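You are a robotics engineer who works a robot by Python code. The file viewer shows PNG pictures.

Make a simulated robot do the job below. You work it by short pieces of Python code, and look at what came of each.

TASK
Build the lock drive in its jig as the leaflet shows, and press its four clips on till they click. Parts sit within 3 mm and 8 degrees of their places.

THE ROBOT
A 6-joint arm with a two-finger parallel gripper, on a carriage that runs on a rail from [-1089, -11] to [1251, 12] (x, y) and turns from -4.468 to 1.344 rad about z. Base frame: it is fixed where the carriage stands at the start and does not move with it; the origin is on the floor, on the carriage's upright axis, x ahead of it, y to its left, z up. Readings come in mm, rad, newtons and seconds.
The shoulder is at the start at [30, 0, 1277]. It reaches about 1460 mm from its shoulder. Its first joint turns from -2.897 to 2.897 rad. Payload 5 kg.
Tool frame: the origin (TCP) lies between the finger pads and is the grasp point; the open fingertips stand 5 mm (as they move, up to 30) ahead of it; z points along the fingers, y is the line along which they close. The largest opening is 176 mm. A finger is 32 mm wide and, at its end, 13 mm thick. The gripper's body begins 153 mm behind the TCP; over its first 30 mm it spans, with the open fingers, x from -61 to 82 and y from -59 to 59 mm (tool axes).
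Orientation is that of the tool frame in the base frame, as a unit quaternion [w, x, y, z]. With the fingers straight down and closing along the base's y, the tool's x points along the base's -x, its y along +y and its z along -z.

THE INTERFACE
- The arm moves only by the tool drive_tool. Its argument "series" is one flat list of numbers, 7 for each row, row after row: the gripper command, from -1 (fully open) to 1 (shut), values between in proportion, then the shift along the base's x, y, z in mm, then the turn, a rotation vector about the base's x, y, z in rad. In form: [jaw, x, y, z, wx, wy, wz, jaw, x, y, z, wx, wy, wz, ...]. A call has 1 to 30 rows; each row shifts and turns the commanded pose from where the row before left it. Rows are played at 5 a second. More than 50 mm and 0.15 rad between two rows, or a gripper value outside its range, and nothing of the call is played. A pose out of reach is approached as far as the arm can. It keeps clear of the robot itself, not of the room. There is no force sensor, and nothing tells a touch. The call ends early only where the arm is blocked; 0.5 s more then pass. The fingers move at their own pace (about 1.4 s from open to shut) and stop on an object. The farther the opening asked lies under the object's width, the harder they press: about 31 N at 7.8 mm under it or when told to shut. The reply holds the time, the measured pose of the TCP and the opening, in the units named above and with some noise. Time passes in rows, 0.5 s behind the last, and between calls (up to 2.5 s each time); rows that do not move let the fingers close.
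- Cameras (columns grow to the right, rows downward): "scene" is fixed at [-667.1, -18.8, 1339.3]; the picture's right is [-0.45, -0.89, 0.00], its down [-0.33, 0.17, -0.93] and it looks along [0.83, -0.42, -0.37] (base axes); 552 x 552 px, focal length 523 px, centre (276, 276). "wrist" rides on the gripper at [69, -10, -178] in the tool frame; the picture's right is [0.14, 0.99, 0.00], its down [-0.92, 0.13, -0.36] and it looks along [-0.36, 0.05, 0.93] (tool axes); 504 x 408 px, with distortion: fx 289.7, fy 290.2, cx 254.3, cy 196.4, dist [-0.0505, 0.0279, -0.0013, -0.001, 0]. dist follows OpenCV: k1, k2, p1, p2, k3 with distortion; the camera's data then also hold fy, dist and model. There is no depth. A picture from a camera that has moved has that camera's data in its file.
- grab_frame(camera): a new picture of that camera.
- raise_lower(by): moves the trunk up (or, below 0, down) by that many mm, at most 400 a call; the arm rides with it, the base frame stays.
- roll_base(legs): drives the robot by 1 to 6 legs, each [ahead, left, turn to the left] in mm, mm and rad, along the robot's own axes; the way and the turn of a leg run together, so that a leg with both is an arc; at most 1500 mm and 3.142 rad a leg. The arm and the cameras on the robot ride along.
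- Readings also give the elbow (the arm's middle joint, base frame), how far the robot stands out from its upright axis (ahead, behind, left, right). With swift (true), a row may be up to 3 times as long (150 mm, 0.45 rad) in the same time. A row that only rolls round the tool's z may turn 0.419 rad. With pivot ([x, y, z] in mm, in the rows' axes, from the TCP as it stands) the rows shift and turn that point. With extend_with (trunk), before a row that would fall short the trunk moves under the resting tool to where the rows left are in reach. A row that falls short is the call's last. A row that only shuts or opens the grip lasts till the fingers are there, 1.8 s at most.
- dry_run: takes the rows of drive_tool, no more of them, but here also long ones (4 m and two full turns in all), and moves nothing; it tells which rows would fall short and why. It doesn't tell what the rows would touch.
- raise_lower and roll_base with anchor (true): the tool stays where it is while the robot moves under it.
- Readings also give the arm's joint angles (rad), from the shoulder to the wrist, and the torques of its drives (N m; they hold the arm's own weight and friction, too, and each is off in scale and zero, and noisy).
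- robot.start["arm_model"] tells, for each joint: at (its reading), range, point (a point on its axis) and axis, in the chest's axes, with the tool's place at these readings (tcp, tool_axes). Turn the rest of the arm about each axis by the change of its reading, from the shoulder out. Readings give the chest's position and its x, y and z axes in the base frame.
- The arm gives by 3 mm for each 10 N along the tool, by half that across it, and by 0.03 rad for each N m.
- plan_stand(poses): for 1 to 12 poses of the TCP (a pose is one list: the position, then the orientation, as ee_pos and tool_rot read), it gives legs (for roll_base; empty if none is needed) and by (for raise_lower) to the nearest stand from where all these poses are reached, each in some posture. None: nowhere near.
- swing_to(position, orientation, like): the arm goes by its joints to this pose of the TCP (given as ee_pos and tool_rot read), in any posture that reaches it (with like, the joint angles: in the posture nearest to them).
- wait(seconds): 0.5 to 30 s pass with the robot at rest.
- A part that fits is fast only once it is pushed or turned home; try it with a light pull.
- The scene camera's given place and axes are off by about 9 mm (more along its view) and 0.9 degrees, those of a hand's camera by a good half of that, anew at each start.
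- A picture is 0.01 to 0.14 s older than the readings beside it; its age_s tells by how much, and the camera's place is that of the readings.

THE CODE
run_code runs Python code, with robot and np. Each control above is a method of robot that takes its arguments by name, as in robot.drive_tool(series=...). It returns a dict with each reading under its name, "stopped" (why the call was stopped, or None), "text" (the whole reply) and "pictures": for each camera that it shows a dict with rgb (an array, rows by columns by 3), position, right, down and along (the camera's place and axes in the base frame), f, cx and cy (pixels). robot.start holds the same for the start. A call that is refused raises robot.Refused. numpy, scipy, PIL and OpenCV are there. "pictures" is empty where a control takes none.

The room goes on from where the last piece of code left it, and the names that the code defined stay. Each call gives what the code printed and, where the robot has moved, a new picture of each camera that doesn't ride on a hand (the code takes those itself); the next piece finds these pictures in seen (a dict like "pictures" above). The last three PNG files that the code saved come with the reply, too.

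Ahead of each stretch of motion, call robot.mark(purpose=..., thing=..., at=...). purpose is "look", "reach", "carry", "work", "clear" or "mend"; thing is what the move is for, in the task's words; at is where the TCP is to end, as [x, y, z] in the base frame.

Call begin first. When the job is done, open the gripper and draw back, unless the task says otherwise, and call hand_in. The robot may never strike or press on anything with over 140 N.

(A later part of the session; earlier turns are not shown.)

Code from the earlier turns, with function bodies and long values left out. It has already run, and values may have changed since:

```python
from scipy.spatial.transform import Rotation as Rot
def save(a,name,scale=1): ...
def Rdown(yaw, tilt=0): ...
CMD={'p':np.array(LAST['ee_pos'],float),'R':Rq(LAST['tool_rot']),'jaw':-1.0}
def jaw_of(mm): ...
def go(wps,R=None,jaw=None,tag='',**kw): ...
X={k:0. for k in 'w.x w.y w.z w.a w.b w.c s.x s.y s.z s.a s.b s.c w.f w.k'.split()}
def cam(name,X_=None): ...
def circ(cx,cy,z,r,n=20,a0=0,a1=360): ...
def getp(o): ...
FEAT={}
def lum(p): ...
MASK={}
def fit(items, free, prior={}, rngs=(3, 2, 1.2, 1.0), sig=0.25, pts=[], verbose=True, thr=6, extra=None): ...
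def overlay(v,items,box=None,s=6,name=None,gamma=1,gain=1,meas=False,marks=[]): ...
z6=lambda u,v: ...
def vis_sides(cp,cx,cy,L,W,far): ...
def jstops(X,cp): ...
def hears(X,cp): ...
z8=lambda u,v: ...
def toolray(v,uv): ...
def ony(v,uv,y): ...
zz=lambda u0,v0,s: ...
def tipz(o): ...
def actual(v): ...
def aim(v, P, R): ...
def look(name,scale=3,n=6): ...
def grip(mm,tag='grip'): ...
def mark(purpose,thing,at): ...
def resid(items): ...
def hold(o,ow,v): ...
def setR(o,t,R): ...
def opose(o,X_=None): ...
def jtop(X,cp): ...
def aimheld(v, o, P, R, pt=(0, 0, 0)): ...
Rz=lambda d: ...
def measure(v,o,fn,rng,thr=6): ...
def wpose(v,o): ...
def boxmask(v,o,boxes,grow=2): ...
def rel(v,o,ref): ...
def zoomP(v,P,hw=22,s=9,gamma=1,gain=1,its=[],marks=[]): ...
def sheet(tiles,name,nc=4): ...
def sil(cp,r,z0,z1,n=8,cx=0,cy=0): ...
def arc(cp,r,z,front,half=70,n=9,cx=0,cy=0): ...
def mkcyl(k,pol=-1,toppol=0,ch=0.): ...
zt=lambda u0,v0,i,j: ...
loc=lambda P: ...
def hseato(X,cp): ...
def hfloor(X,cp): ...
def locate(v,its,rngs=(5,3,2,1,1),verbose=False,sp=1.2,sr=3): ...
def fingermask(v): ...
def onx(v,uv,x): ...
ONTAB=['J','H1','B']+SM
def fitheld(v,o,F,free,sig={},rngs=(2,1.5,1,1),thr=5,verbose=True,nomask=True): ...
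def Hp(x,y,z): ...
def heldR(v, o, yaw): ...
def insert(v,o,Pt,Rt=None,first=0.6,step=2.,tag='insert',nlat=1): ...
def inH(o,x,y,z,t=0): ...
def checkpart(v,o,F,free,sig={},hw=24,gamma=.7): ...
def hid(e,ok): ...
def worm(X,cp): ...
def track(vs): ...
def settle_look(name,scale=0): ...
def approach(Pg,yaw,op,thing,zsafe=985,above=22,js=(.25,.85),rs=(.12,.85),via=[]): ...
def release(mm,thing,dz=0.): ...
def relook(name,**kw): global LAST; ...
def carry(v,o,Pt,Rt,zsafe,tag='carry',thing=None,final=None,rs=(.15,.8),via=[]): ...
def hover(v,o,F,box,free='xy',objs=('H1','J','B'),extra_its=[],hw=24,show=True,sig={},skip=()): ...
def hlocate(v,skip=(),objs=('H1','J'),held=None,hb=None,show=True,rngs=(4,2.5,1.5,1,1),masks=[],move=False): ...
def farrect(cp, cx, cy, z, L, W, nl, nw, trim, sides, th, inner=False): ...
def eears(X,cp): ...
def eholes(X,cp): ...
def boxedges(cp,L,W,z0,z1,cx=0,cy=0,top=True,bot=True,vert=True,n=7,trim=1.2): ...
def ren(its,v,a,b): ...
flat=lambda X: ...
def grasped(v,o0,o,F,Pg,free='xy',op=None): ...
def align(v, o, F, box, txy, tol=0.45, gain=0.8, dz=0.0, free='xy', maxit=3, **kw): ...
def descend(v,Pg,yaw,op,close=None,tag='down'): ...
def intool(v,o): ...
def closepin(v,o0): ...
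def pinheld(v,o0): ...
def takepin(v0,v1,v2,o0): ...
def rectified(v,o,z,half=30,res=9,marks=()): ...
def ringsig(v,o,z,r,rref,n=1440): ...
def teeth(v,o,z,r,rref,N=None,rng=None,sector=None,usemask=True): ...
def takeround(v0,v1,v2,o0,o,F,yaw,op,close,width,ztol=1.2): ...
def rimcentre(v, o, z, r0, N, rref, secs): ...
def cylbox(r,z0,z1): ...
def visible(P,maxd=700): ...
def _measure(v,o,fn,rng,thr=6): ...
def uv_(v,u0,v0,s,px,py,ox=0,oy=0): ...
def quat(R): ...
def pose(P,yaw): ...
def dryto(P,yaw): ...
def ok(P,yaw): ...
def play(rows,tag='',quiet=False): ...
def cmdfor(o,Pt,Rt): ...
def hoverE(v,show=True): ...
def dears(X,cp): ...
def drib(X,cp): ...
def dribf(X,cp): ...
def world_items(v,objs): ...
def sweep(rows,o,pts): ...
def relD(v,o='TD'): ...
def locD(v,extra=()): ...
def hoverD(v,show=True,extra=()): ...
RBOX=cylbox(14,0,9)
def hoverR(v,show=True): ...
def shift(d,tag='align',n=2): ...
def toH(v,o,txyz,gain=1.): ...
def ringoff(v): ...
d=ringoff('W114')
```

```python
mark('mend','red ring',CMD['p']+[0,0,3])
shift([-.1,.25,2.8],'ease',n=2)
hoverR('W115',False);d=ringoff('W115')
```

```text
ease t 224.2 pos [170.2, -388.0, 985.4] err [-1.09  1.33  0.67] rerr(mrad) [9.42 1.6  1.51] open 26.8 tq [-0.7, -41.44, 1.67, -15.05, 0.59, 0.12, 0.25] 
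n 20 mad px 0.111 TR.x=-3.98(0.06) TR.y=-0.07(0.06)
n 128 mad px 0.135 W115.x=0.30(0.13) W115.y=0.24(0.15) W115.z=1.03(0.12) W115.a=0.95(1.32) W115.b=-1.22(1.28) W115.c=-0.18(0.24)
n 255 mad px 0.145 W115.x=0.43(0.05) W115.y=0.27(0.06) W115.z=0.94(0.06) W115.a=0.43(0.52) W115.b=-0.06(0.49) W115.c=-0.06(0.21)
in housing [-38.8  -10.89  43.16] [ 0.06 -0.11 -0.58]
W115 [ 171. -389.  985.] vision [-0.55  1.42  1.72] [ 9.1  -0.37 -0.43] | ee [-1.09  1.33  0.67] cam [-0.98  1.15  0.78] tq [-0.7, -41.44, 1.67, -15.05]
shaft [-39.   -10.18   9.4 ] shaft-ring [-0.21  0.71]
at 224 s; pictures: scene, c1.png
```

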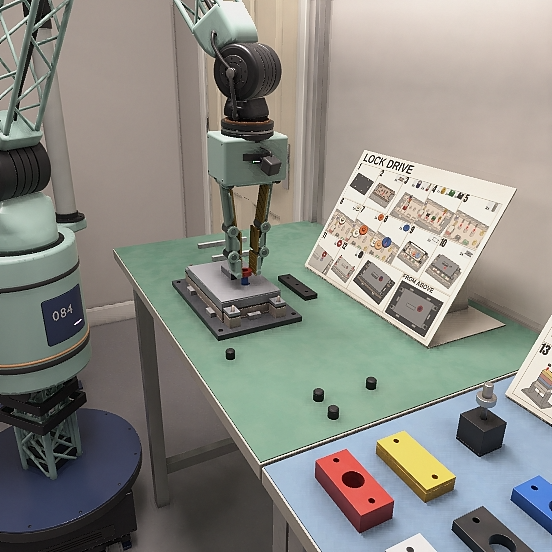

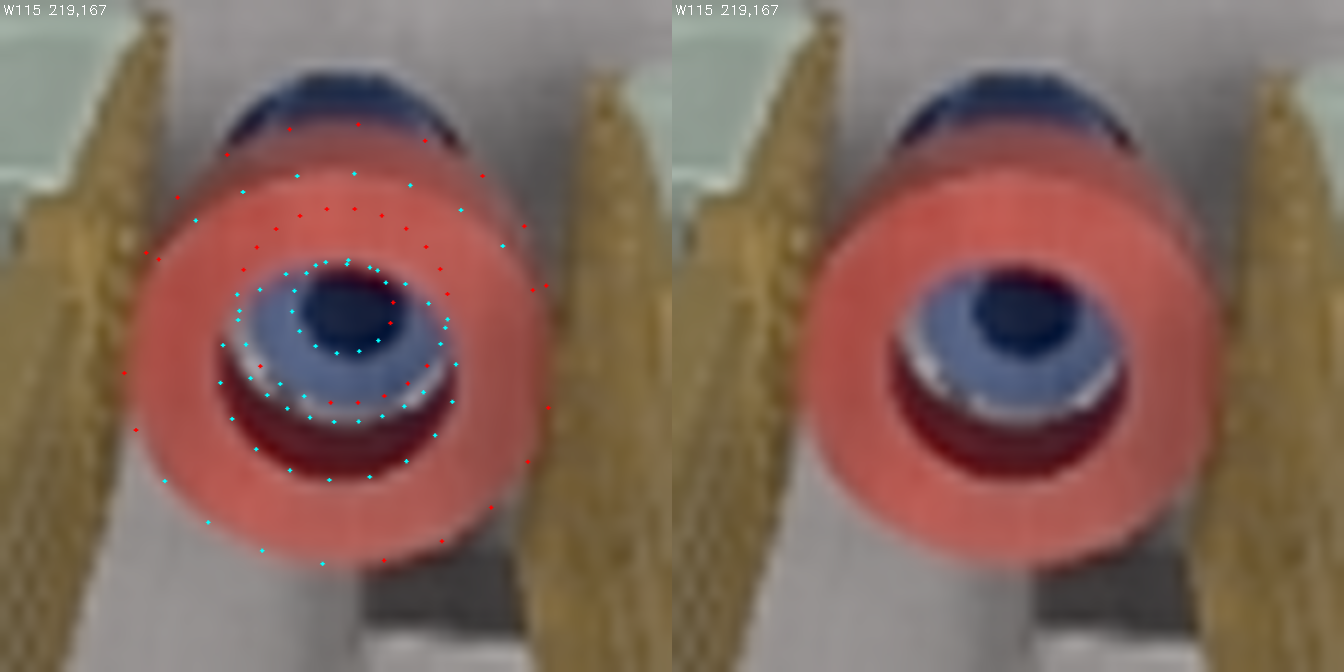

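```python
shift([-.15,-.45,1.2],'ease',n=1)
hoverR('W116',False);d=ringoff('W116')
```

```text
ease t 224.6 pos [169.9, -389.3, 986.6] err [-1.24  0.48  0.67] rerr(mrad) [11.43 -0.39  1.57] open 26.8 tq [-0.48, -42.51, 1.85, -16.01, 0.51, 0.1, 0.23] 
n 20 mad px 0.107 TR.x=-4.00(0.06) TR.y=-0.08(0.06)
n 129 mad px 0.158 W116.x=0.11(0.13) W116.y=-0.59(0.15) W116.z=0.57(0.12) W116.a=2.36(1.34) W116.b=0.83(1.30) W116.c=-0.19(0.25)
n 255 mad px 0.153 W116.x=0.21(0.05) W116.y=-0.55(0.06) W116.z=0.53(0.06) W116.a=2.00(0.53) W116.b=1.69(0.49) W116.c=0.02(0.21)
in housing [-39.21 -11.72  43.25] [ 0.11 -0.16 -0.58]
W116 [ 171. -390.  986.] vision [-0.86  1.02  0.61] [ 9.94 -1.28 -0.38] | ee [-1.24  0.48  0.67] cam [-1.07  1.57  0.08] tq [-0.48, -42.51, 1.85, -16.01]
shaft [-39.11 -11.54   9.4 ] shaft-ring [0.1  0.19]
at 225 s; pictures: scene, c1.png
```

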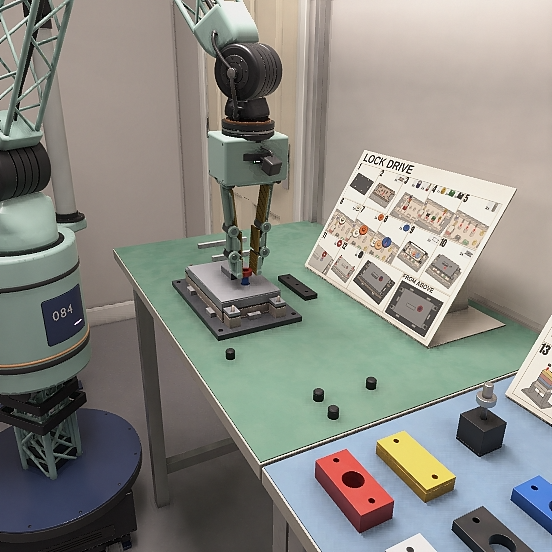

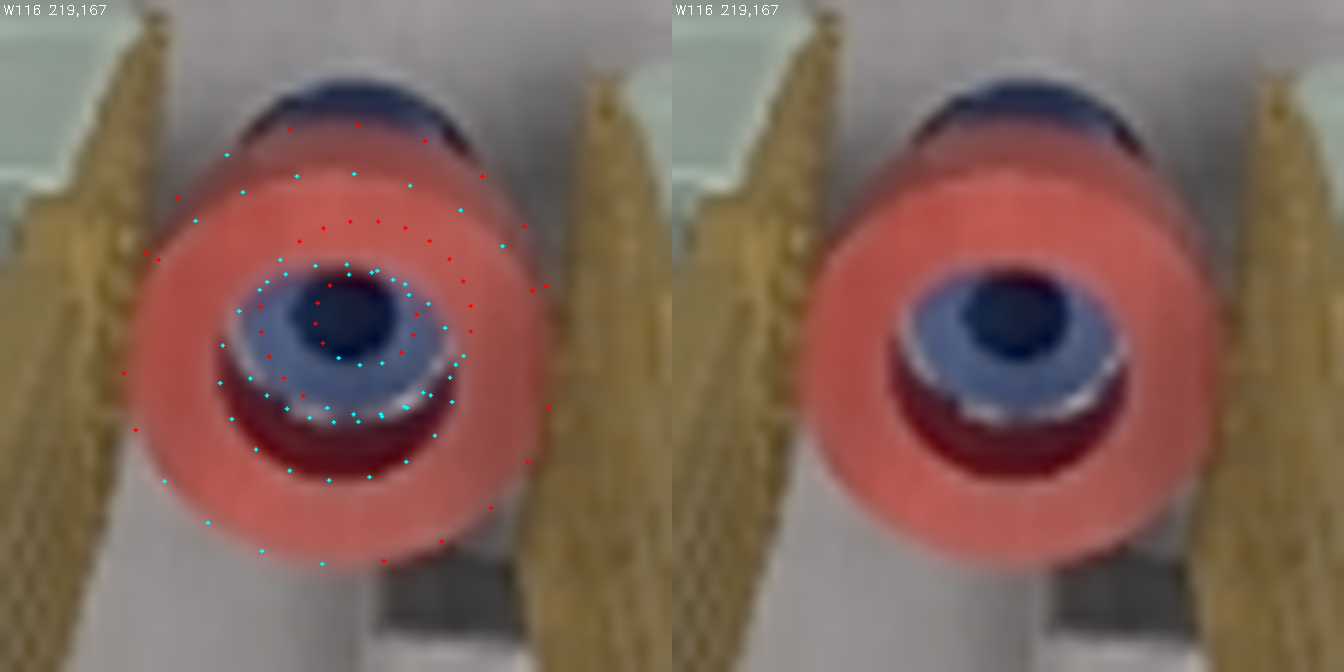

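```python
mark('carry','red ring',CMD['p']-[0,0,20])
shift([0,0,-3.2],'start',n=3)
hoverR('W117',False);d=ringoff('W117')
```

```text
start t 225.5 pos [168.8, -389.8, 983.0] err [-2.34 -0.02  0.27] rerr(mrad) [ 9.43 -0.4   1.52] open 26.8 tq [-0.76, -43.87, 1.75, -16.24, 0.47, 0.02, 0.25] 
n 20 mad px 0.114 TR.x=-4.01(0.06) TR.y=-0.09(0.06)
n 128 mad px 0.122 W117.x=0.23(0.13) W117.y=-0.44(0.15) W117.z=0.60(0.12) W117.a=1.92(1.31) W117.b=-0.61(1.27) W117.c=-0.77(0.24)
n 256 mad px 0.136 W117.x=0.34(0.04) W117.y=-0.41(0.05) W117.z=0.52(0.06) W117.a=1.40(0.51) W117.b=0.37(0.47) W117.c=-0.56(0.20)
in housing [-39.29 -11.76  40.51] [ 0.07 -0.14 -0.56]
W117 [ 171. -390.  983.] vision [-0.93  1.01  1.06] [ 9.21 -0.94 -0.14] | ee [-2.34 -0.02  0.27] cam [-1.27  1.42  0.55] tq [-0.76, -43.87, 1.75, -16.24]
shaft [-38.99 -11.51   9.4 ] shaft-ring [0.29 0.25]
at 226 s; pictures: scene, c1.png
```

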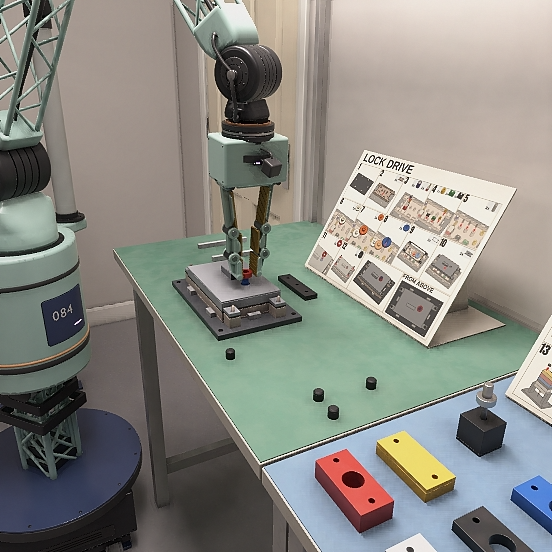

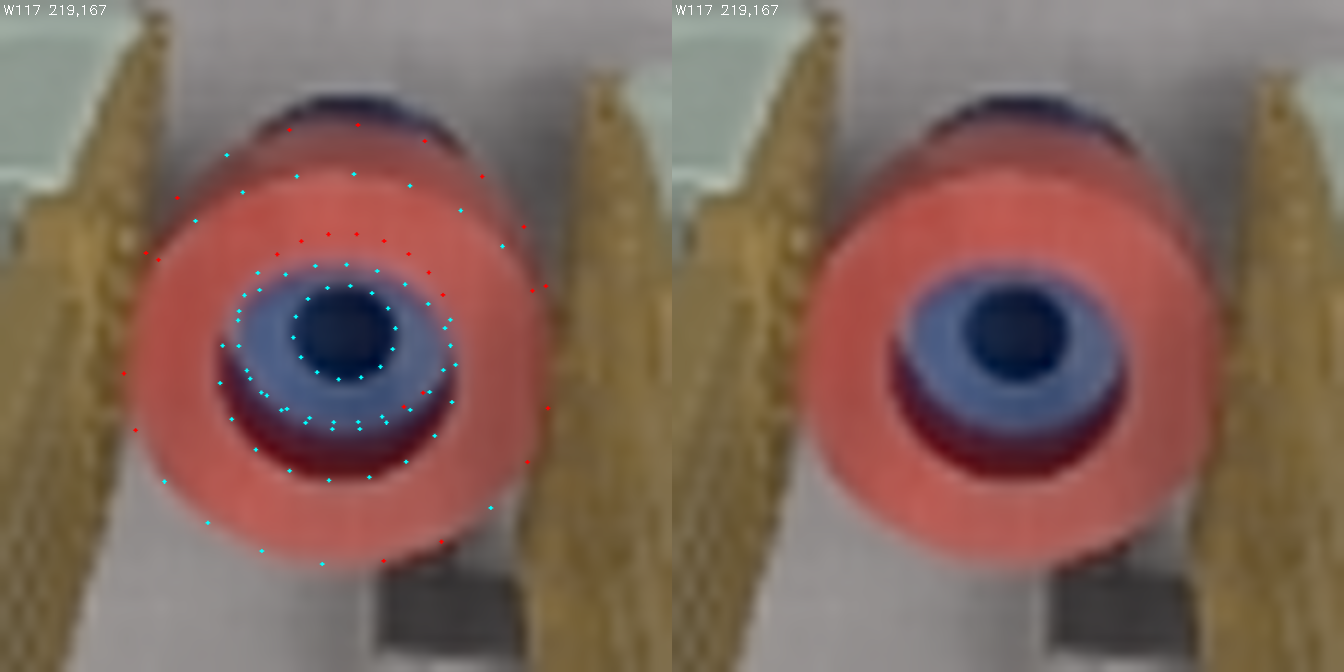

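```python
j=CMD['jaw'];play([[j,.05,0,-2.4,0,0,0]]*7,'slide')
hoverR('W118',False)
```

```text
slide t 227.2 pos [170.5, -390.4, 967.2] err [-0.99 -0.62  1.27] rerr(mrad) [ 9.43 -0.4   1.52] open 26.8 tq [-1.0, -44.11, 1.81, -15.14, 0.52, 0.16, 0.26] 
n 18 mad px 0.163 TR.x=-3.95(0.07) TR.y=-0.09(0.07)
n 124 mad px 0.148 W118.x=-0.19(0.10) W118.y=-1.02(0.12) W118.z=1.13(0.11) W118.a=0.58(1.23) W118.b=-0.74(1.19) W118.c=-1.13(0.24)
n 253 mad px 0.147 W118.x=-0.15(0.03) W118.y=-0.93(0.04) W118.z=0.99(0.05) W118.a=-0.48(0.48) W118.b=-0.08(0.44) W118.c=-0.90(0.20)
in housing [-38.53 -12.66  24.26] [ 0.07 -0.13 -0.58]
W118 [ 171. -390.  966.] vision [-0.46  0.13  1.62] [ 9.27 -0.84 -0.39] | ee [-0.99 -0.62  1.27] cam [-0.32  1.06  0.62] tq [-1.0, -44.11, 1.81, -15.14]
at 227 s; pictures: scene, c1.png
```

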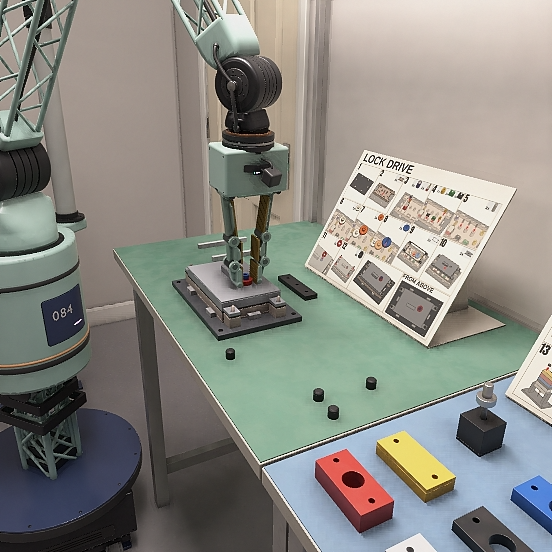

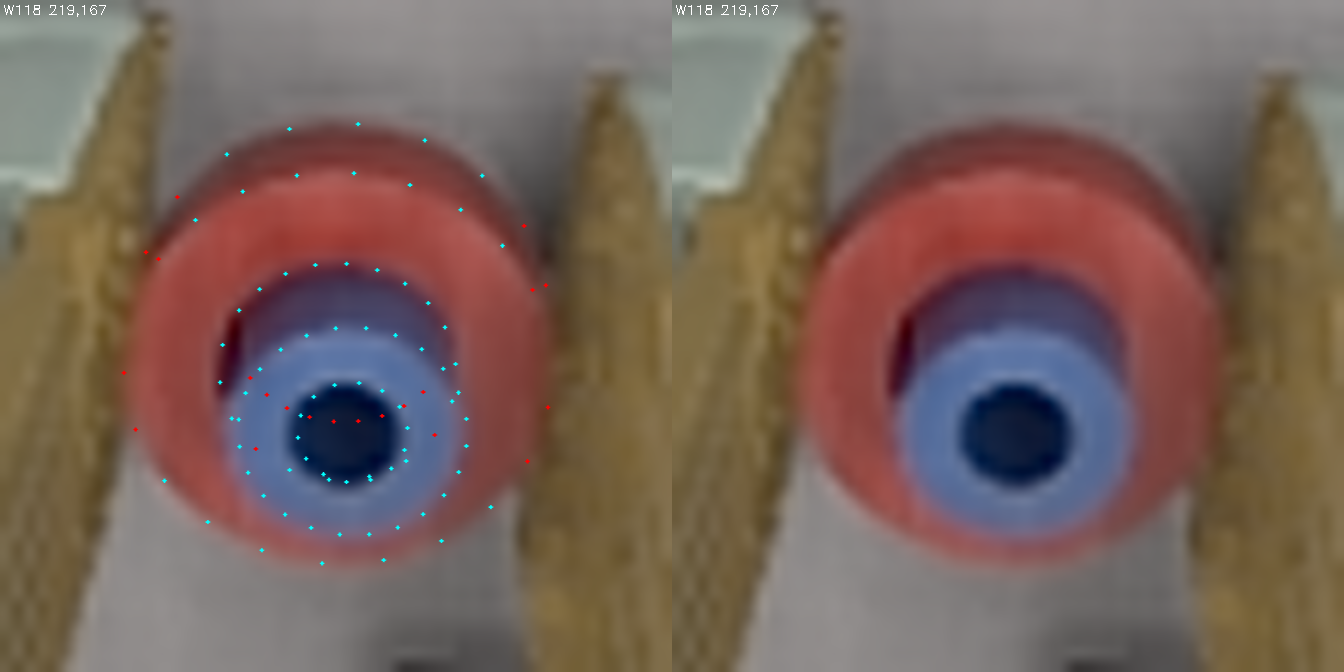

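```python
release(35,'red ring',dz=-.8)
look('W119',0)
inH('R1',-38.8,-12,23.3,0)
it=hlocate('W119',held='TR',hb=RBOX,objs=('J','B','L1'),show=False);it+=[('W119','D1',f) for f in('Dtop','Dears')]+[('W119','H1','Hptop')];locate('W119',it,(1.5,1,1))
a=checkpart('W119','R1',('Rfront','Rbot','Rback'),'xyz');save(a,'c2.png')
print({k:round(X[k],2) for k in X if k.startswith('L.')},[getp('L%d'%i) for i in(1,2,3,4)])
YAW=360.7
def clipgrasp(o,sx): return opose(o)[0]+[sx*3.5,0,3.6+tipz(15.6)]
Pg=clipgrasp('L1',-1)
BIAS=np.array([-.5,1.,1.2]);RBIAS=np.array([9.,-1,-.5])
def toclip(o,zs=1000):
    Pp=Pg+[0,0,20]-BIAS;p0=CMD['p'].copy()
    mark('reach','clip',Pg)
    go([[p0[0],p0[1],zs],[Pp[0],Pp[1],min(zs,985)],Pp],Rot.from_rotvec(RBIAS/1000).inv()*Rdown(YAW),jaw_of(28),'above clip',blend=24,js=(.25,.85),rs=(.15,.85),acc=16)
    robot.wait(seconds=.5)
toclip('L1')
look('W120',2);it=hlocate('W120',objs=('J','B','L1','L2','L3','L4'),show=True);print(actual('W120')[0]-Pg);track(['W120'])
```

```text
release t 228.1 pos [168.5, -390.1, 964.2] err [-2.99 -0.32 -0.93] rerr(mrad) [ 9.43 -0.4   1.52] open 34.9 tq [-1.18, -44.43, 1.79, -15.54, 0.4, 0.2, 0.24] 
n 124 mad px 0.138 W119.x=0.54(0.10) W119.y=-0.05(0.12) W119.z=-0.01(0.11) W119.a=1.79(1.22) W119.b=-0.55(1.18) W119.c=0.97(0.24)
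n 27 mad px 0.120 R1.x=175.74(0.29) R1.y=-389.46(0.07) R1.z=936.19(0.71)
in housing [-39.59 -12.4   25.07] [0. 0. 0.]
{'L.r': np.float64(7.83), 'L.h': np.float64(13.91), 'L.rt': 6.3} [{'x': np.float64(21.16), 'y': np.float64(-293.0), 'z': np.float64(879.6)}, {'x': np.float64(-149.61), 'y': np.float64(-452.25), 'z': np.float64(879.64)}, {'x': np.float64(-140.07), 'y': np.float64(-365.17), 'z': np.float64(879.66)}, {'x': np.float64(-183.71), 'y': np.float64(-362.69), 'z': np.float64(879.64)}]
above clip t 230.4 pos [16.9, -290.8, 932.8] err [-1.26  3.2   1.77] rerr(mrad) [ 5.   -1.03 -0.72] open 28.0 tq [-1.34, -49.28, 1.8, -16.02, 0.35, -0.03, 0.28] 
n 75 mad px 0.144 W120.x=0.70(0.11) W120.y=-1.41(0.08) W120.z=0.18(0.23) W120.a=-0.07(1.09) W120.b=-0.44(1.07) W120.c=-2.66(0.62)
[ 0.35  2.11 20.84]
W120 [  18. -294.  931.] vision [-0.15  3.11  2.04] [ 7.11  1.2  -3.49] | ee [-1.26  3.2   1.77] cam [-0.85  4.52  1.87] tq [-1.34, -49.28, 1.8, -16.02]
at 231 s; pictures: scene, c2.png, W120.png, o1.png
```

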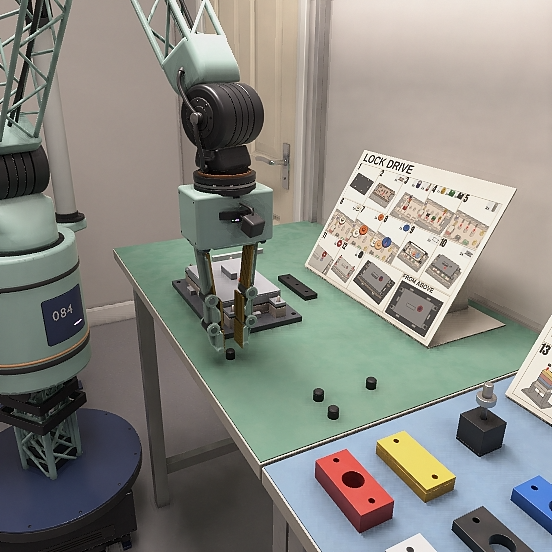

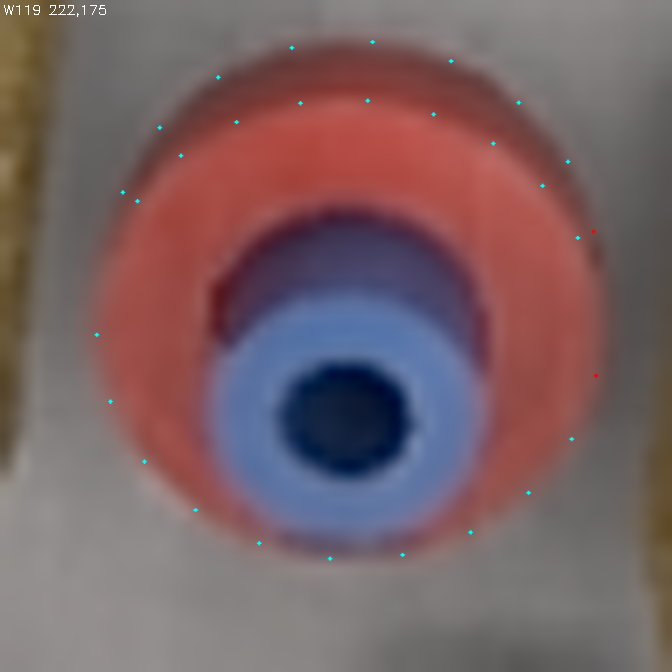

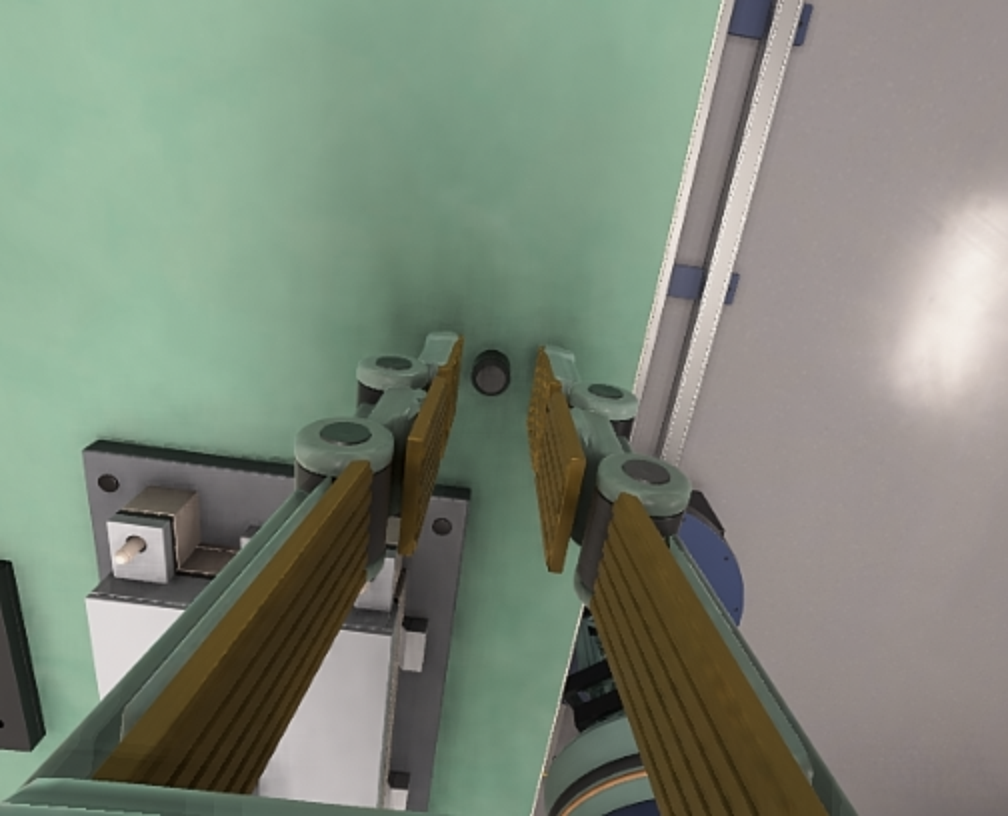

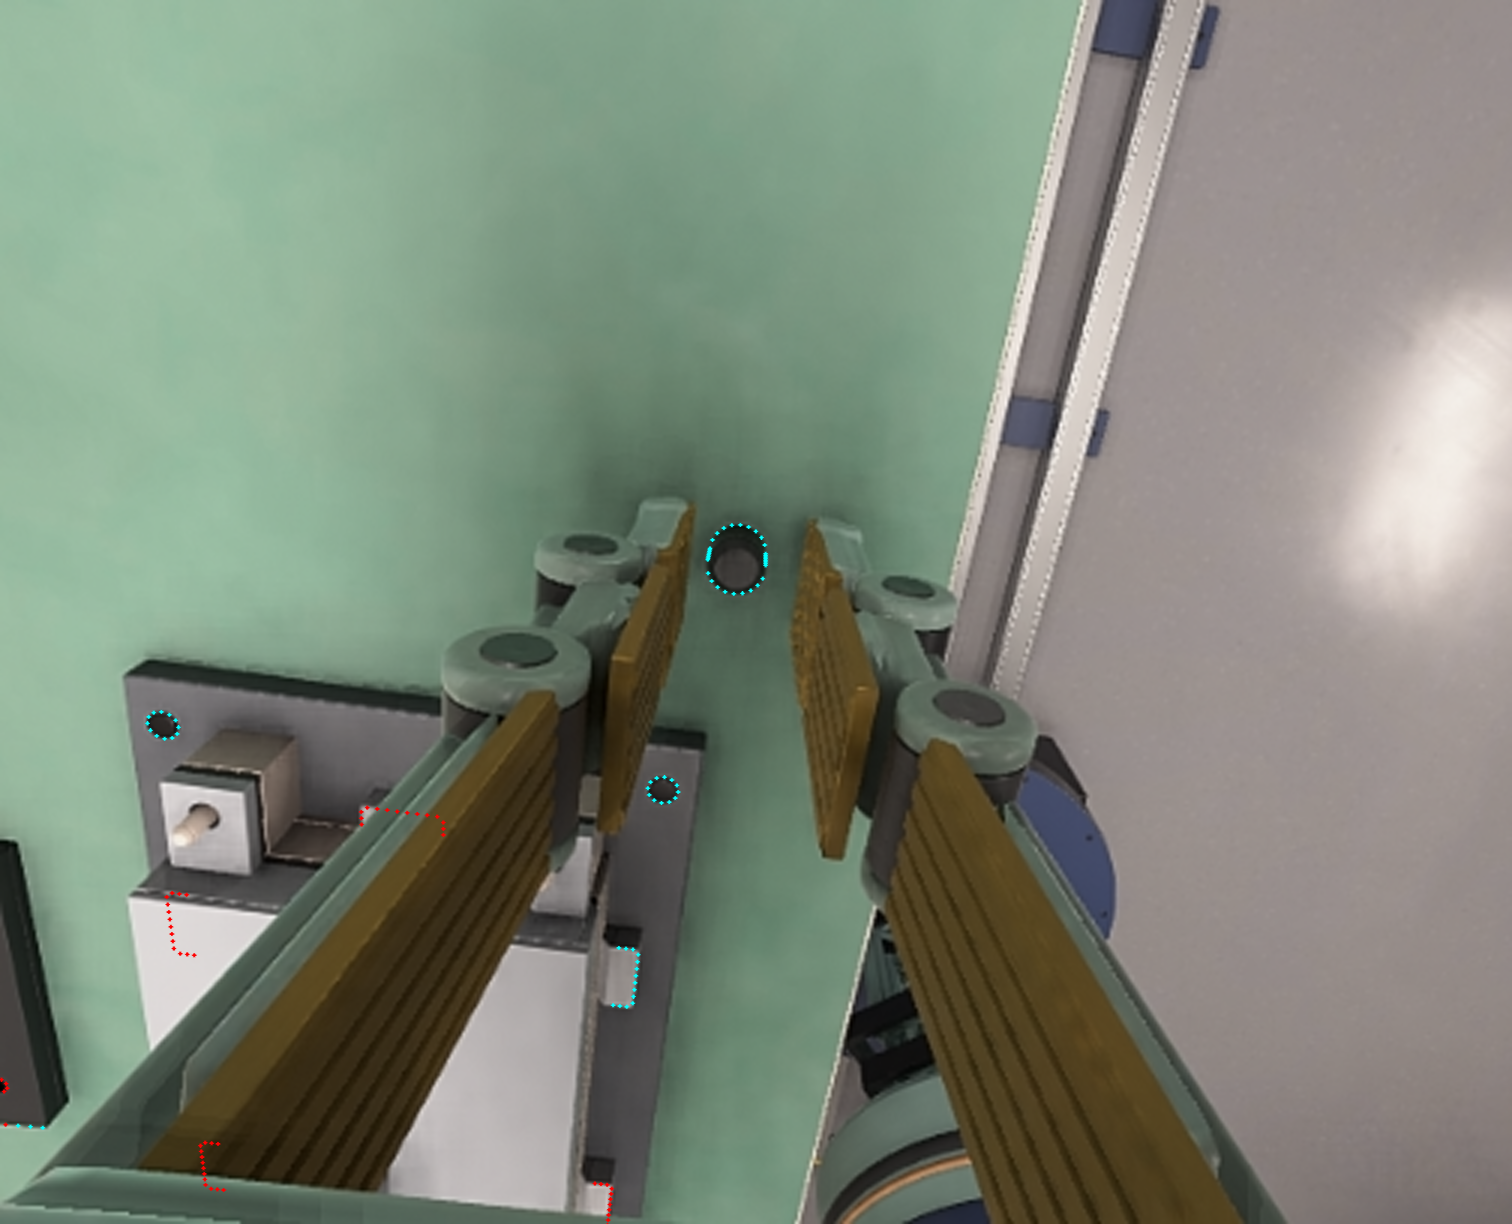

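```python
FEAT['Ltop']=(lambda X,cp:circ(0,0,X['L.h'],X['L.rt'],18),1)
fit([('W72','L2','Ltop'),('W73','L2','Ltop'),('W120','L1','Ltop')],['L.rt'],{},rngs=(1.5,1),thr=3)
def locT(v,objs,show=False,held=None):
    it=hlocate(v,objs=objs,show=False,held=held,hb=LBOX if held else None,masks=CLIPS)
    m=MASK[v]&False
    for o,bx in CLIPS+([(held,LBOX)] if held else []): m|=boxmask(v,o,bx,2)
    m|=boxmask(v,'R1',RBOX+[(-7,7,-7,7,0,20)],2)
    MASK[(v,'D1')]=m|MASK[v];MASK[(v,'H1')]=m
    it+=[(v,'D1',f) for f in('Dtop','Dears')]+[(v,'H1','Hptop')]
    locate(v,it,(1.5,1,1),verbose=True)
    if show: overlay(v,it,box=(0,504,0,408),s=3,name='o1.png')
    return it
LBOX=cylbox(8.2,0,14);CLIPS=[]
def takeclip(v0,o0,o):
    n=int(v0[1:]);v1,v2='W%d'%(n+1),'W%d'%(n+2);objs=[k for k in ONTAB if k!='H1'];RG=Rdown(YAW)
    P,R=aim(v0,Pg,RG);R=Rot.from_rotvec(.5*(R*CMD['R'].inv()).as_rotvec())*CMD['R'];print(P-CMD['p'])
    mark('reach','clip',Pg)
    go([P+[0,0,9],P+[0,0,.3]],R,jaw_of(25),'down',v=12,acc=6,rs=(0,.6),js=(0,.7),blend=6)
    look(v1,0);locT(v1,objs);e=actual(v1)[0]-Pg;print(e,(actual(v1)[1]*RG.inv()).as_rotvec()*1000);track([v1])
    p=intool(v1,o0);print(p)
    d=cam(v1)['Rt']@np.array([0,(p[1]+.12)*.9,0]);dz=-e[2]*.8 if abs(e[2])>1.2 else 0
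    play([[jaw_of(19.5),d[0],d[1],dz,0,0,0],[jaw_of(19.5),0,0,0,0,0,0],[jaw_of(3),0,0,0,0,0,0]],'grip')
    look(v2,0);ONTAB.remove(o0);objs.remove(o0);locT(v2,objs);print(actual(v2)[0]-Pg)
    hold(o,o0,v2);print(getp(o));X[o+'.y']=-.1
    a=fitheld(v2,o,('Lbot','Lback','Ltop'),'xy',thr=3);save(a,'c2.png');return v2
locT('W120',[k for k in ONTAB if k!='H1']);print(actual('W120')[0]-Pg)
v=takeclip('W120','L1','TL1')
```

```text
n 54 mad px 0.162 L.rt=5.78(0.03)
n 75 mad px 0.144 W120.x=0.70(0.11) W120.y=-1.41(0.08) W120.z=0.18(0.23) W120.a=-0.07(1.09) W120.b=-0.44(1.07) W120.c=-2.66(0.62)
n 132 mad px 0.178 W120.x=0.82(0.09) W120.y=-1.45(0.07) W120.z=-0.36(0.16) W120.a=0.80(1.00) W120.b=-2.30(0.79) W120.c=-2.45(0.55)
[ 0.47  2.07 20.3 ]
[ -0.47  -2.07 -20.3 ]
down t 231.9 pos [15.8, -296.3, 911.1] err [-1.89 -0.23  0.07] rerr(mrad) [ 6.49 -0.83 -2.1 ] open 25.0 tq [-0.9, -52.85, 2.02, -15.78, 0.32, -0.04, 0.28] 
n 71 mad px 0.219 W121.x=0.94(0.11) W121.y=-0.83(0.08) W121.z=0.99(0.33) W121.a=0.28(1.32) W121.b=0.92(1.86) W121.c=-0.38(0.70)
n 120 mad px 0.201 W121.x=1.14(0.09) W121.y=-0.80(0.07) W121.z=0.29(0.22) W121.a=0.96(1.03) W121.b=-2.04(1.29) W121.c=-0.73(0.59)
[-0.17 -2.14 -0.9 ] [ 0.19 -1.2  -3.08]
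W121 [  18. -296.  911.] vision [-0.2   0.93  0.3 ] [ 8.68 -2.03 -4.96] | ee [-1.89 -0.23  0.07] cam [-1.34  1.73  0.01] tq [-0.9, -52.85, 2.02, -15.78]
[-3.65  2.1  31.73]
grip t 232.9 pos [16.1, -293.6, 910.6] err [-1.57  0.47 -0.43] rerr(mrad) [ 6.49 -0.83 -2.1 ] open 15.3 tq [-0.52, -51.72, 1.91, -15.51, 0.4, -0.03, 0.29] 
n 33 mad px 0.234 W122.x=0.54(0.22) W122.y=-0.36(0.21) W122.z=1.00(0.38) W122.a=-0.87(1.83) W122.b=-0.12(2.26) W122.c=-0.21(1.49)
n 78 mad px 0.209 W122.x=0.65(0.15) W122.y=-0.34(0.16) W122.z=0.40(0.24) W122.a=0.03(1.24) W122.b=-2.66(1.51) W122.c=-0.63(1.16)
[-0.8   0.13 -0.49]
{'x': np.float64(-4.29), 'y': np.float64(-0.14), 'z': np.float64(32.14), 'a': np.float64(-0.04), 'b': np.float64(-0.02), 't': np.float64(179.48)}
n 32 mad px 0.168 TL1.x=-4.39(0.06) TL1.y=-0.00(0.07)
at 233 s; pictures: scene, c2.png
```

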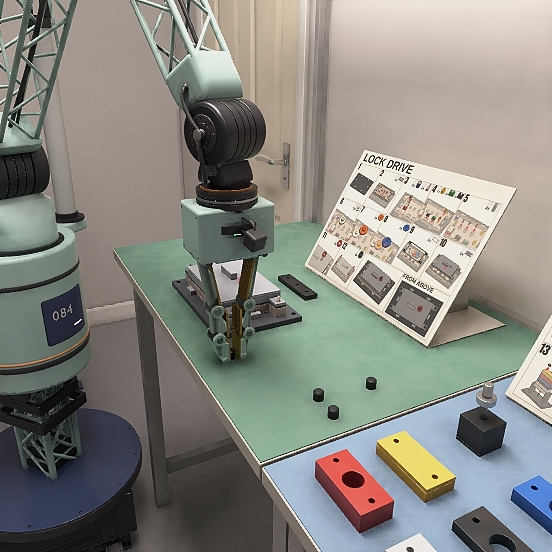

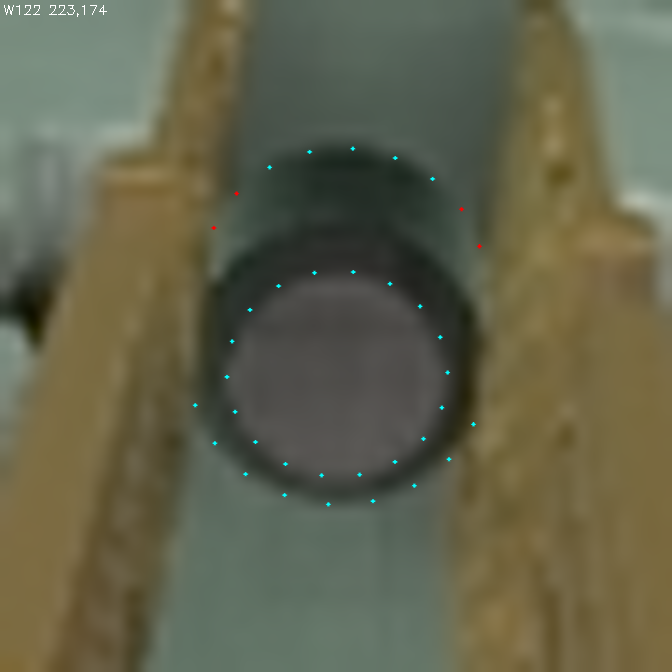

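```python
BIAS=np.array([-.5,1.3,1.2]);RBIAS=np.array([8.5,-1,-2.5])
def hoverL(v,o,show=False,zoom=True,free='xy',sig=dict(x=.15,y=.2)):
    look(v,0)
    fitheld(v,o,('Lbot','Lback','Ltop'),free,sig,thr=3)
    it=locT(v,[k for k in ONTAB if k!='H1'],show=show,held=o);p,a=rel(v,o,'H1');print('in housing',p,a);track([v])
    if zoom:
        keep=MASK[v];MASK[v]=keep&False
        P=wpose(v,o)[0]+[0,0,4]
        sheet([zoomP(v,P,28,12,gamma=.7,its=[(v,o,f) for f in('Lbot','Lback','Ltop')]+[(v,'H1','Hptop'),(v,'D1','Dears')]),zoomP(v,P,28,12,gamma=.7)],'c1.png',2);MASK[v]=keep
    return p
def carryclip(v,o,post,via=[]):
    P,R=cmdfor(o,Hp(*post,25.5),heldR(v,o,YAW));p0=CMD['p'].copy();zs=P[2]+12
    mark('carry','clip',P-[0,0,15.5])
    go([[p0[0],p0[1],zs]]+[[a,b,z] for a,b,z in via]+[[P[0],P[1],zs+2],P],R,None,'carry',blend=20,v=42,acc=13,rs=(.15,.8));robot.wait(seconds=.5)
POST=(-113,46)
carryclip('W122','TL1',POST)
p=hoverL('W123','TL1',True)
```

```text
carry t 234.8 pos [96.8, -333.9, 968.6] err [-0.95 -0.65  1.04] rerr(mrad) [ 7.22 -2.58 -2.71] open 15.3 tq [-1.17, -44.7, 2.03, -16.2, 0.35, 0.1, 0.32] 
n 35 mad px 0.229 TL1.x=-4.43(0.07) TL1.y=-0.01(0.06)
n 110 mad px 0.180 W123.x=0.38(0.09) W123.y=0.40(0.10) W123.z=0.33(0.19) W123.a=0.70(0.63) W123.b=0.40(0.83) W123.c=-0.08(0.38)
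n 219 mad px 0.172 W123.x=0.29(0.05) W123.y=0.38(0.05) W123.z=0.19(0.12) W123.a=0.42(0.37) W123.b=-0.20(0.52) W123.c=0.22(0.28)
in housing [-113.25   44.13   26.33] [-0.06  0.06 -0.57]
W123 [  98. -333.  968.] vision [-0.73 -0.53  2.04] [ 7.36  0.1  -3.93] | ee [-0.95 -0.65  1.04] cam [-1.02 -0.91  1.85] tq [-1.17, -44.7, 2.03, -16.2]
at 235 s; pictures: scene, o1.png, c1.png
```

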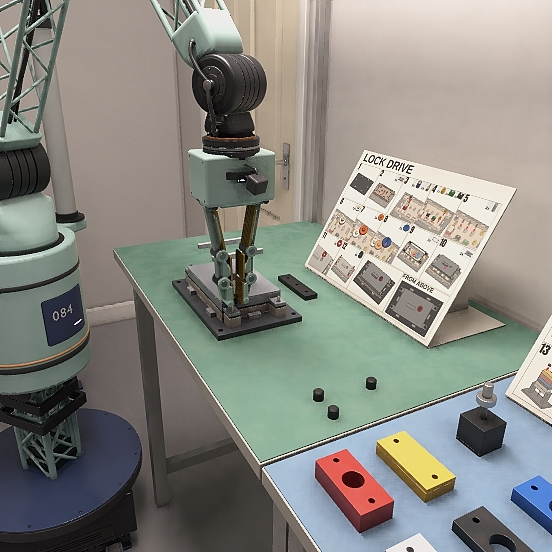

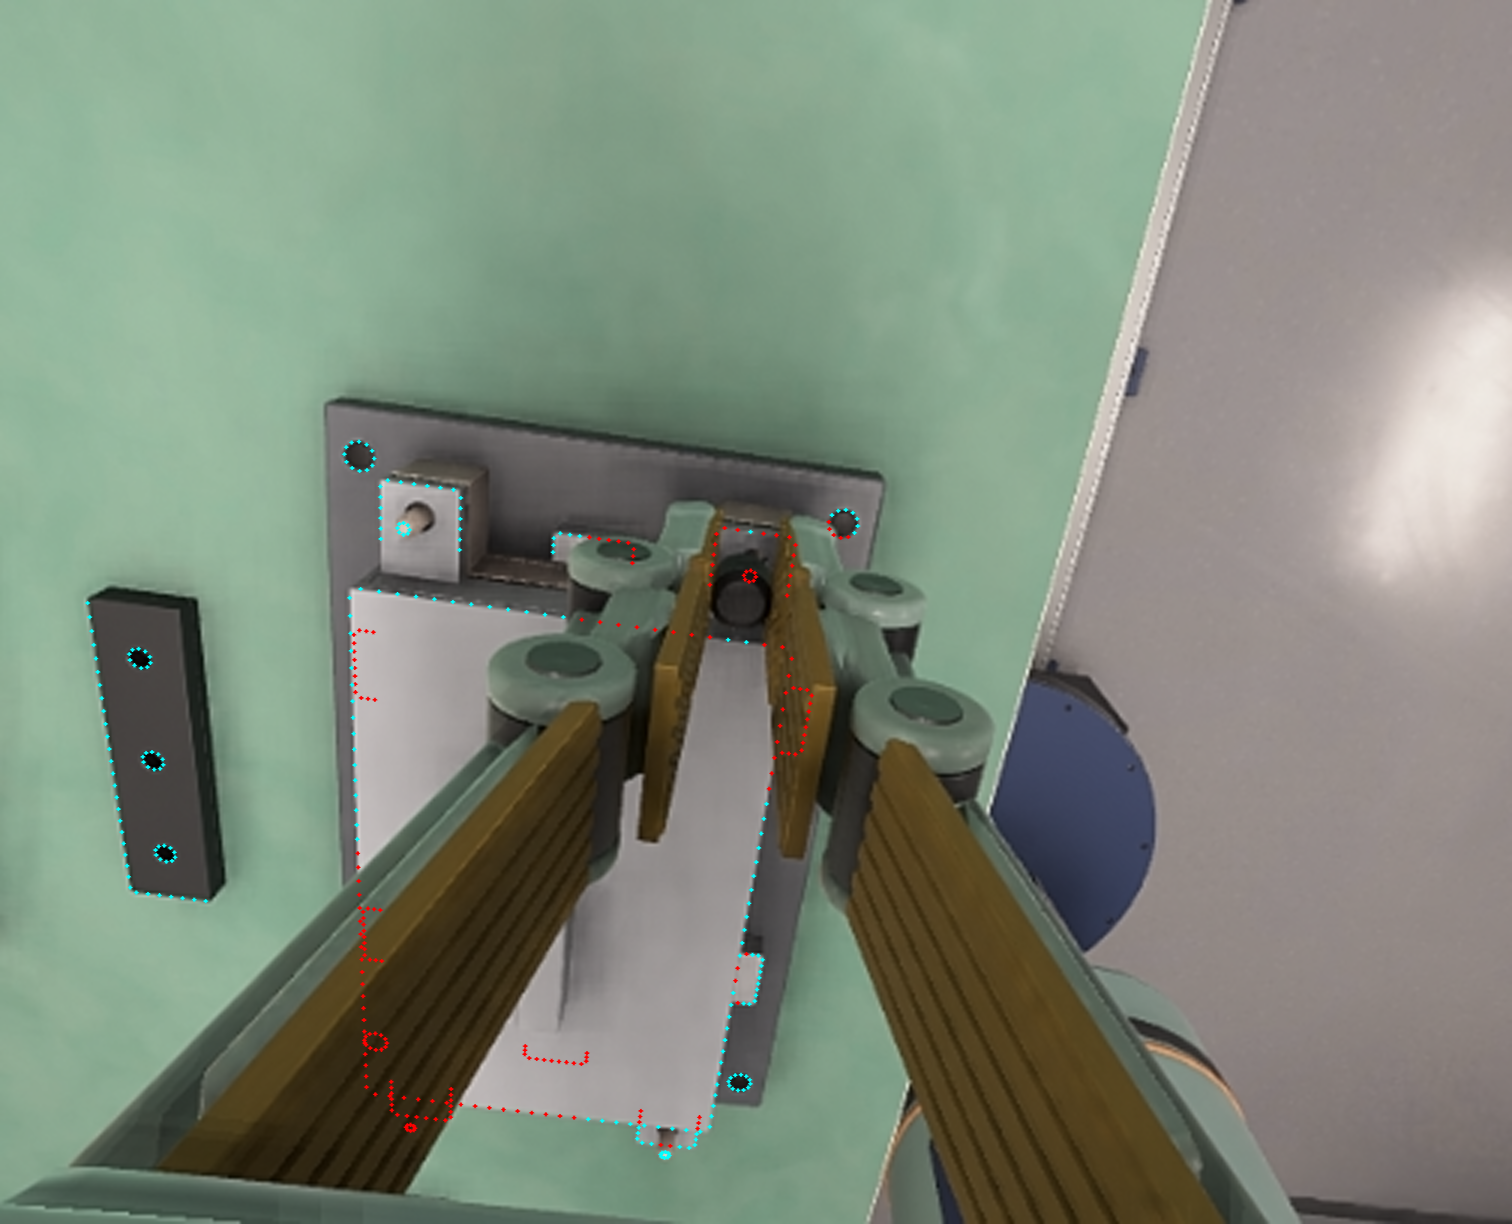

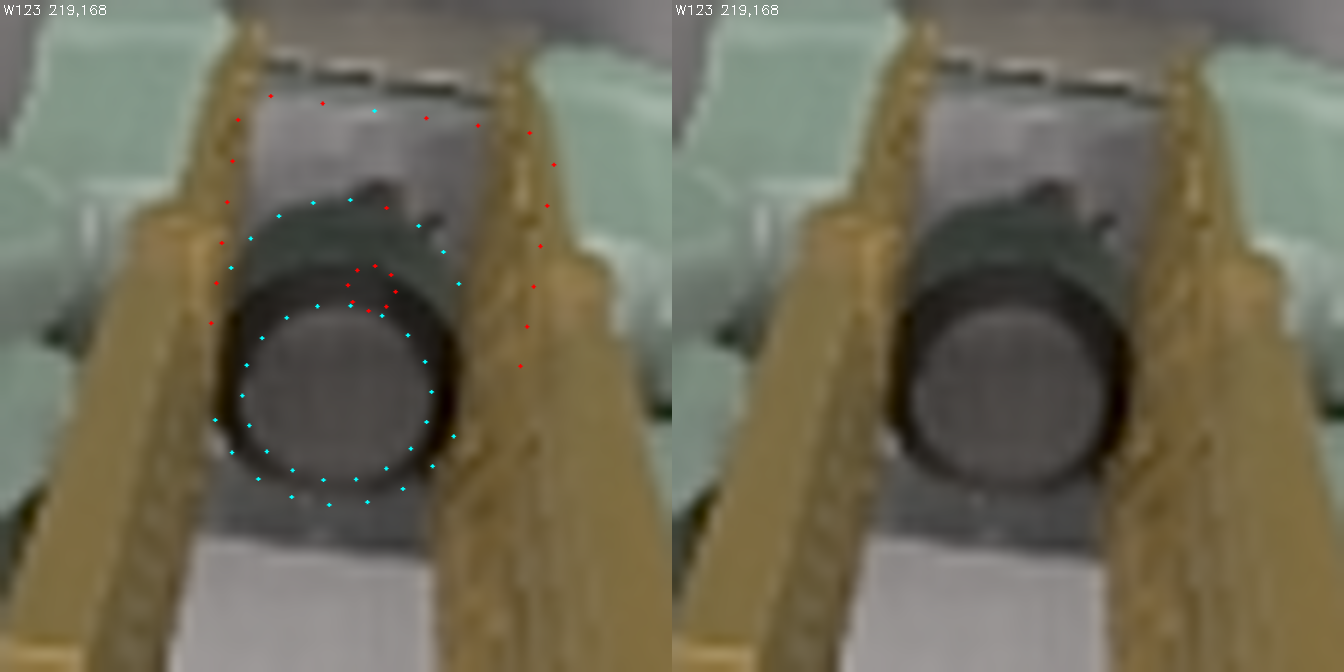

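```python
print({k:round(X[k],2) for k in X if k.startswith('H.p')})
shift(toH('W123','TL1',[-113,46,22.8],.8),n=2)
p=hoverL('W124','TL1')
```

```text
{'H.px': np.float64(113.01), 'H.py': np.float64(45.98), 'H.pr': np.float64(2.93), 'H.ph': np.float64(19.93)}
align t 235.9 pos [95.1, -332.8, 964.6] err [-2.84 -1.05  0.57] rerr(mrad) [ 7.2  -0.58 -2.72] open 15.3 tq [-1.15, -45.72, 1.96, -15.86, 0.42, 0.02, 0.29] 
n 36 mad px 0.186 TL1.x=-4.44(0.06) TL1.y=-0.02(0.06)
n 111 mad px 0.169 W124.x=0.72(0.10) W124.y=-0.78(0.10) W124.z=-0.60(0.20) W124.a=0.67(0.57) W124.b=-0.28(0.85) W124.c=-1.92(0.42)
n 213 mad px 0.160 W124.x=0.60(0.05) W124.y=-0.82(0.05) W124.z=-0.89(0.12) W124.a=0.19(0.36) W124.b=-1.46(0.50) W124.c=-1.60(0.28)
in housing [-113.16   46.14   21.91] [-0.06 -0.04 -0.61]
W124 [  98. -332.  964.] vision [-0.92 -0.    1.14] [ 7.37 -1.72 -4.58] | ee [-2.84 -1.05  0.57] cam [-1.51  0.82  2.03] tq [-1.15, -45.72, 1.96, -15.86]
at 236 s; pictures: scene, c1.png
```

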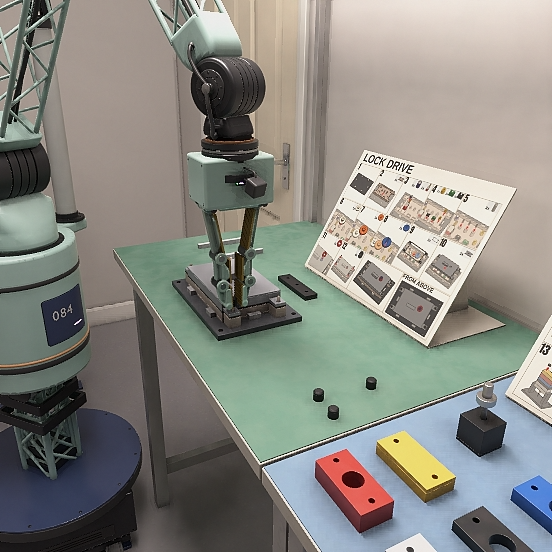

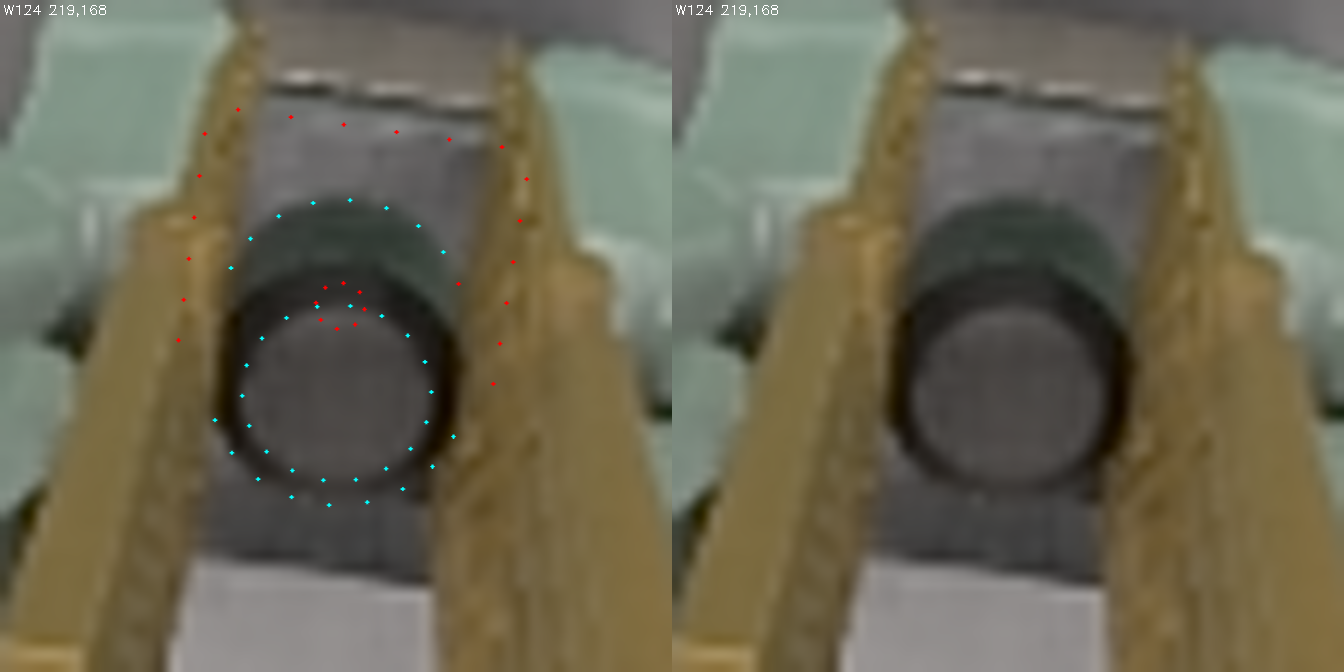

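```python
def down(dz,step=2.,tag='press',d=(0,0)):
    n=max(1,int(np.ceil(abs(dz)/step)));j=CMD['jaw'];return play([[j,d[0]/n,d[1]/n,-dz/n,0,0,0]]*n,tag)
mark('work','clip',CMD['p']-[0,0,12])
down(6.5);p=hoverL('W125','TL1',zoom=False)
if p[2]<16.8:
    down(p[2]-10.2);p=hoverL('W126','TL1')
```

```text
press t 237.0 pos [95.8, -331.4, 957.1] err [-2.14  0.35 -0.43] rerr(mrad) [ 5.22 -2.6  -2.71] open 15.3 tq [0.52, -45.99, 2.11, -15.39, -0.01, -0.01, 0.3] 
n 36 mad px 0.169 TL1.x=-4.43(0.06) TL1.y=-0.05(0.06)
n 109 mad px 0.170 W125.x=1.16(0.10) W125.y=-0.32(0.10) W125.z=0.19(0.19) W125.a=-0.07(0.55) W125.b=0.11(0.87) W125.c=0.79(0.45)
n 198 mad px 0.183 W125.x=1.02(0.05) W125.y=-0.40(0.05) W125.z=-0.10(0.12) W125.a=-0.32(0.36) W125.b=-1.36(0.51) W125.c=1.26(0.30)
in housing [-113.52   46.75   13.96] [-0.11 -0.09 -0.6 ]
W125 [  98. -332.  958.] vision [-1.3   0.67 -0.32] [ 6.51 -2.53 -4.43] | ee [-2.14  0.35 -0.43] cam [-2.32  1.07 -0.21] tq [0.52, -45.99, 2.11, -15.39]
press t 237.8 pos [96.3, -332.2, 953.8] err [-1.64 -0.45  0.03] rerr(mrad) [ 7.2  -0.58 -2.72] open 15.3 tq [0.61, -45.27, 2.06, -15.61, -0.02, -0.1, 0.2] 
n 35 mad px 0.191 TL1.x=-4.42(0.06) TL1.y=-0.03(0.06)
n 109 mad px 0.164 W126.x=-0.18(0.10) W126.y=-0.83(0.10) W126.z=-0.31(0.19) W126.a=0.26(0.54) W126.b=1.82(0.85) W126.c=0.92(0.44)
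n 191 mad px 0.184 W126.x=-0.27(0.05) W126.y=-0.84(0.05) W126.z=-0.59(0.12) W126.a=-0.32(0.37) W126.b=0.71(0.51) W126.c=1.35(0.30)
in housing [-113.3    46.21   11.48] [-0.02  0.03 -0.56]
W126 [  98. -332.  954.] vision [-1.    0.05  0.97] [ 8.13 -0.45 -3.77] | ee [-1.64 -0.45  0.03] cam [-0.73  0.89  1.56] tq [0.61, -45.27, 2.06, -15.61]
at 238 s; pictures: scene, c1.png
```

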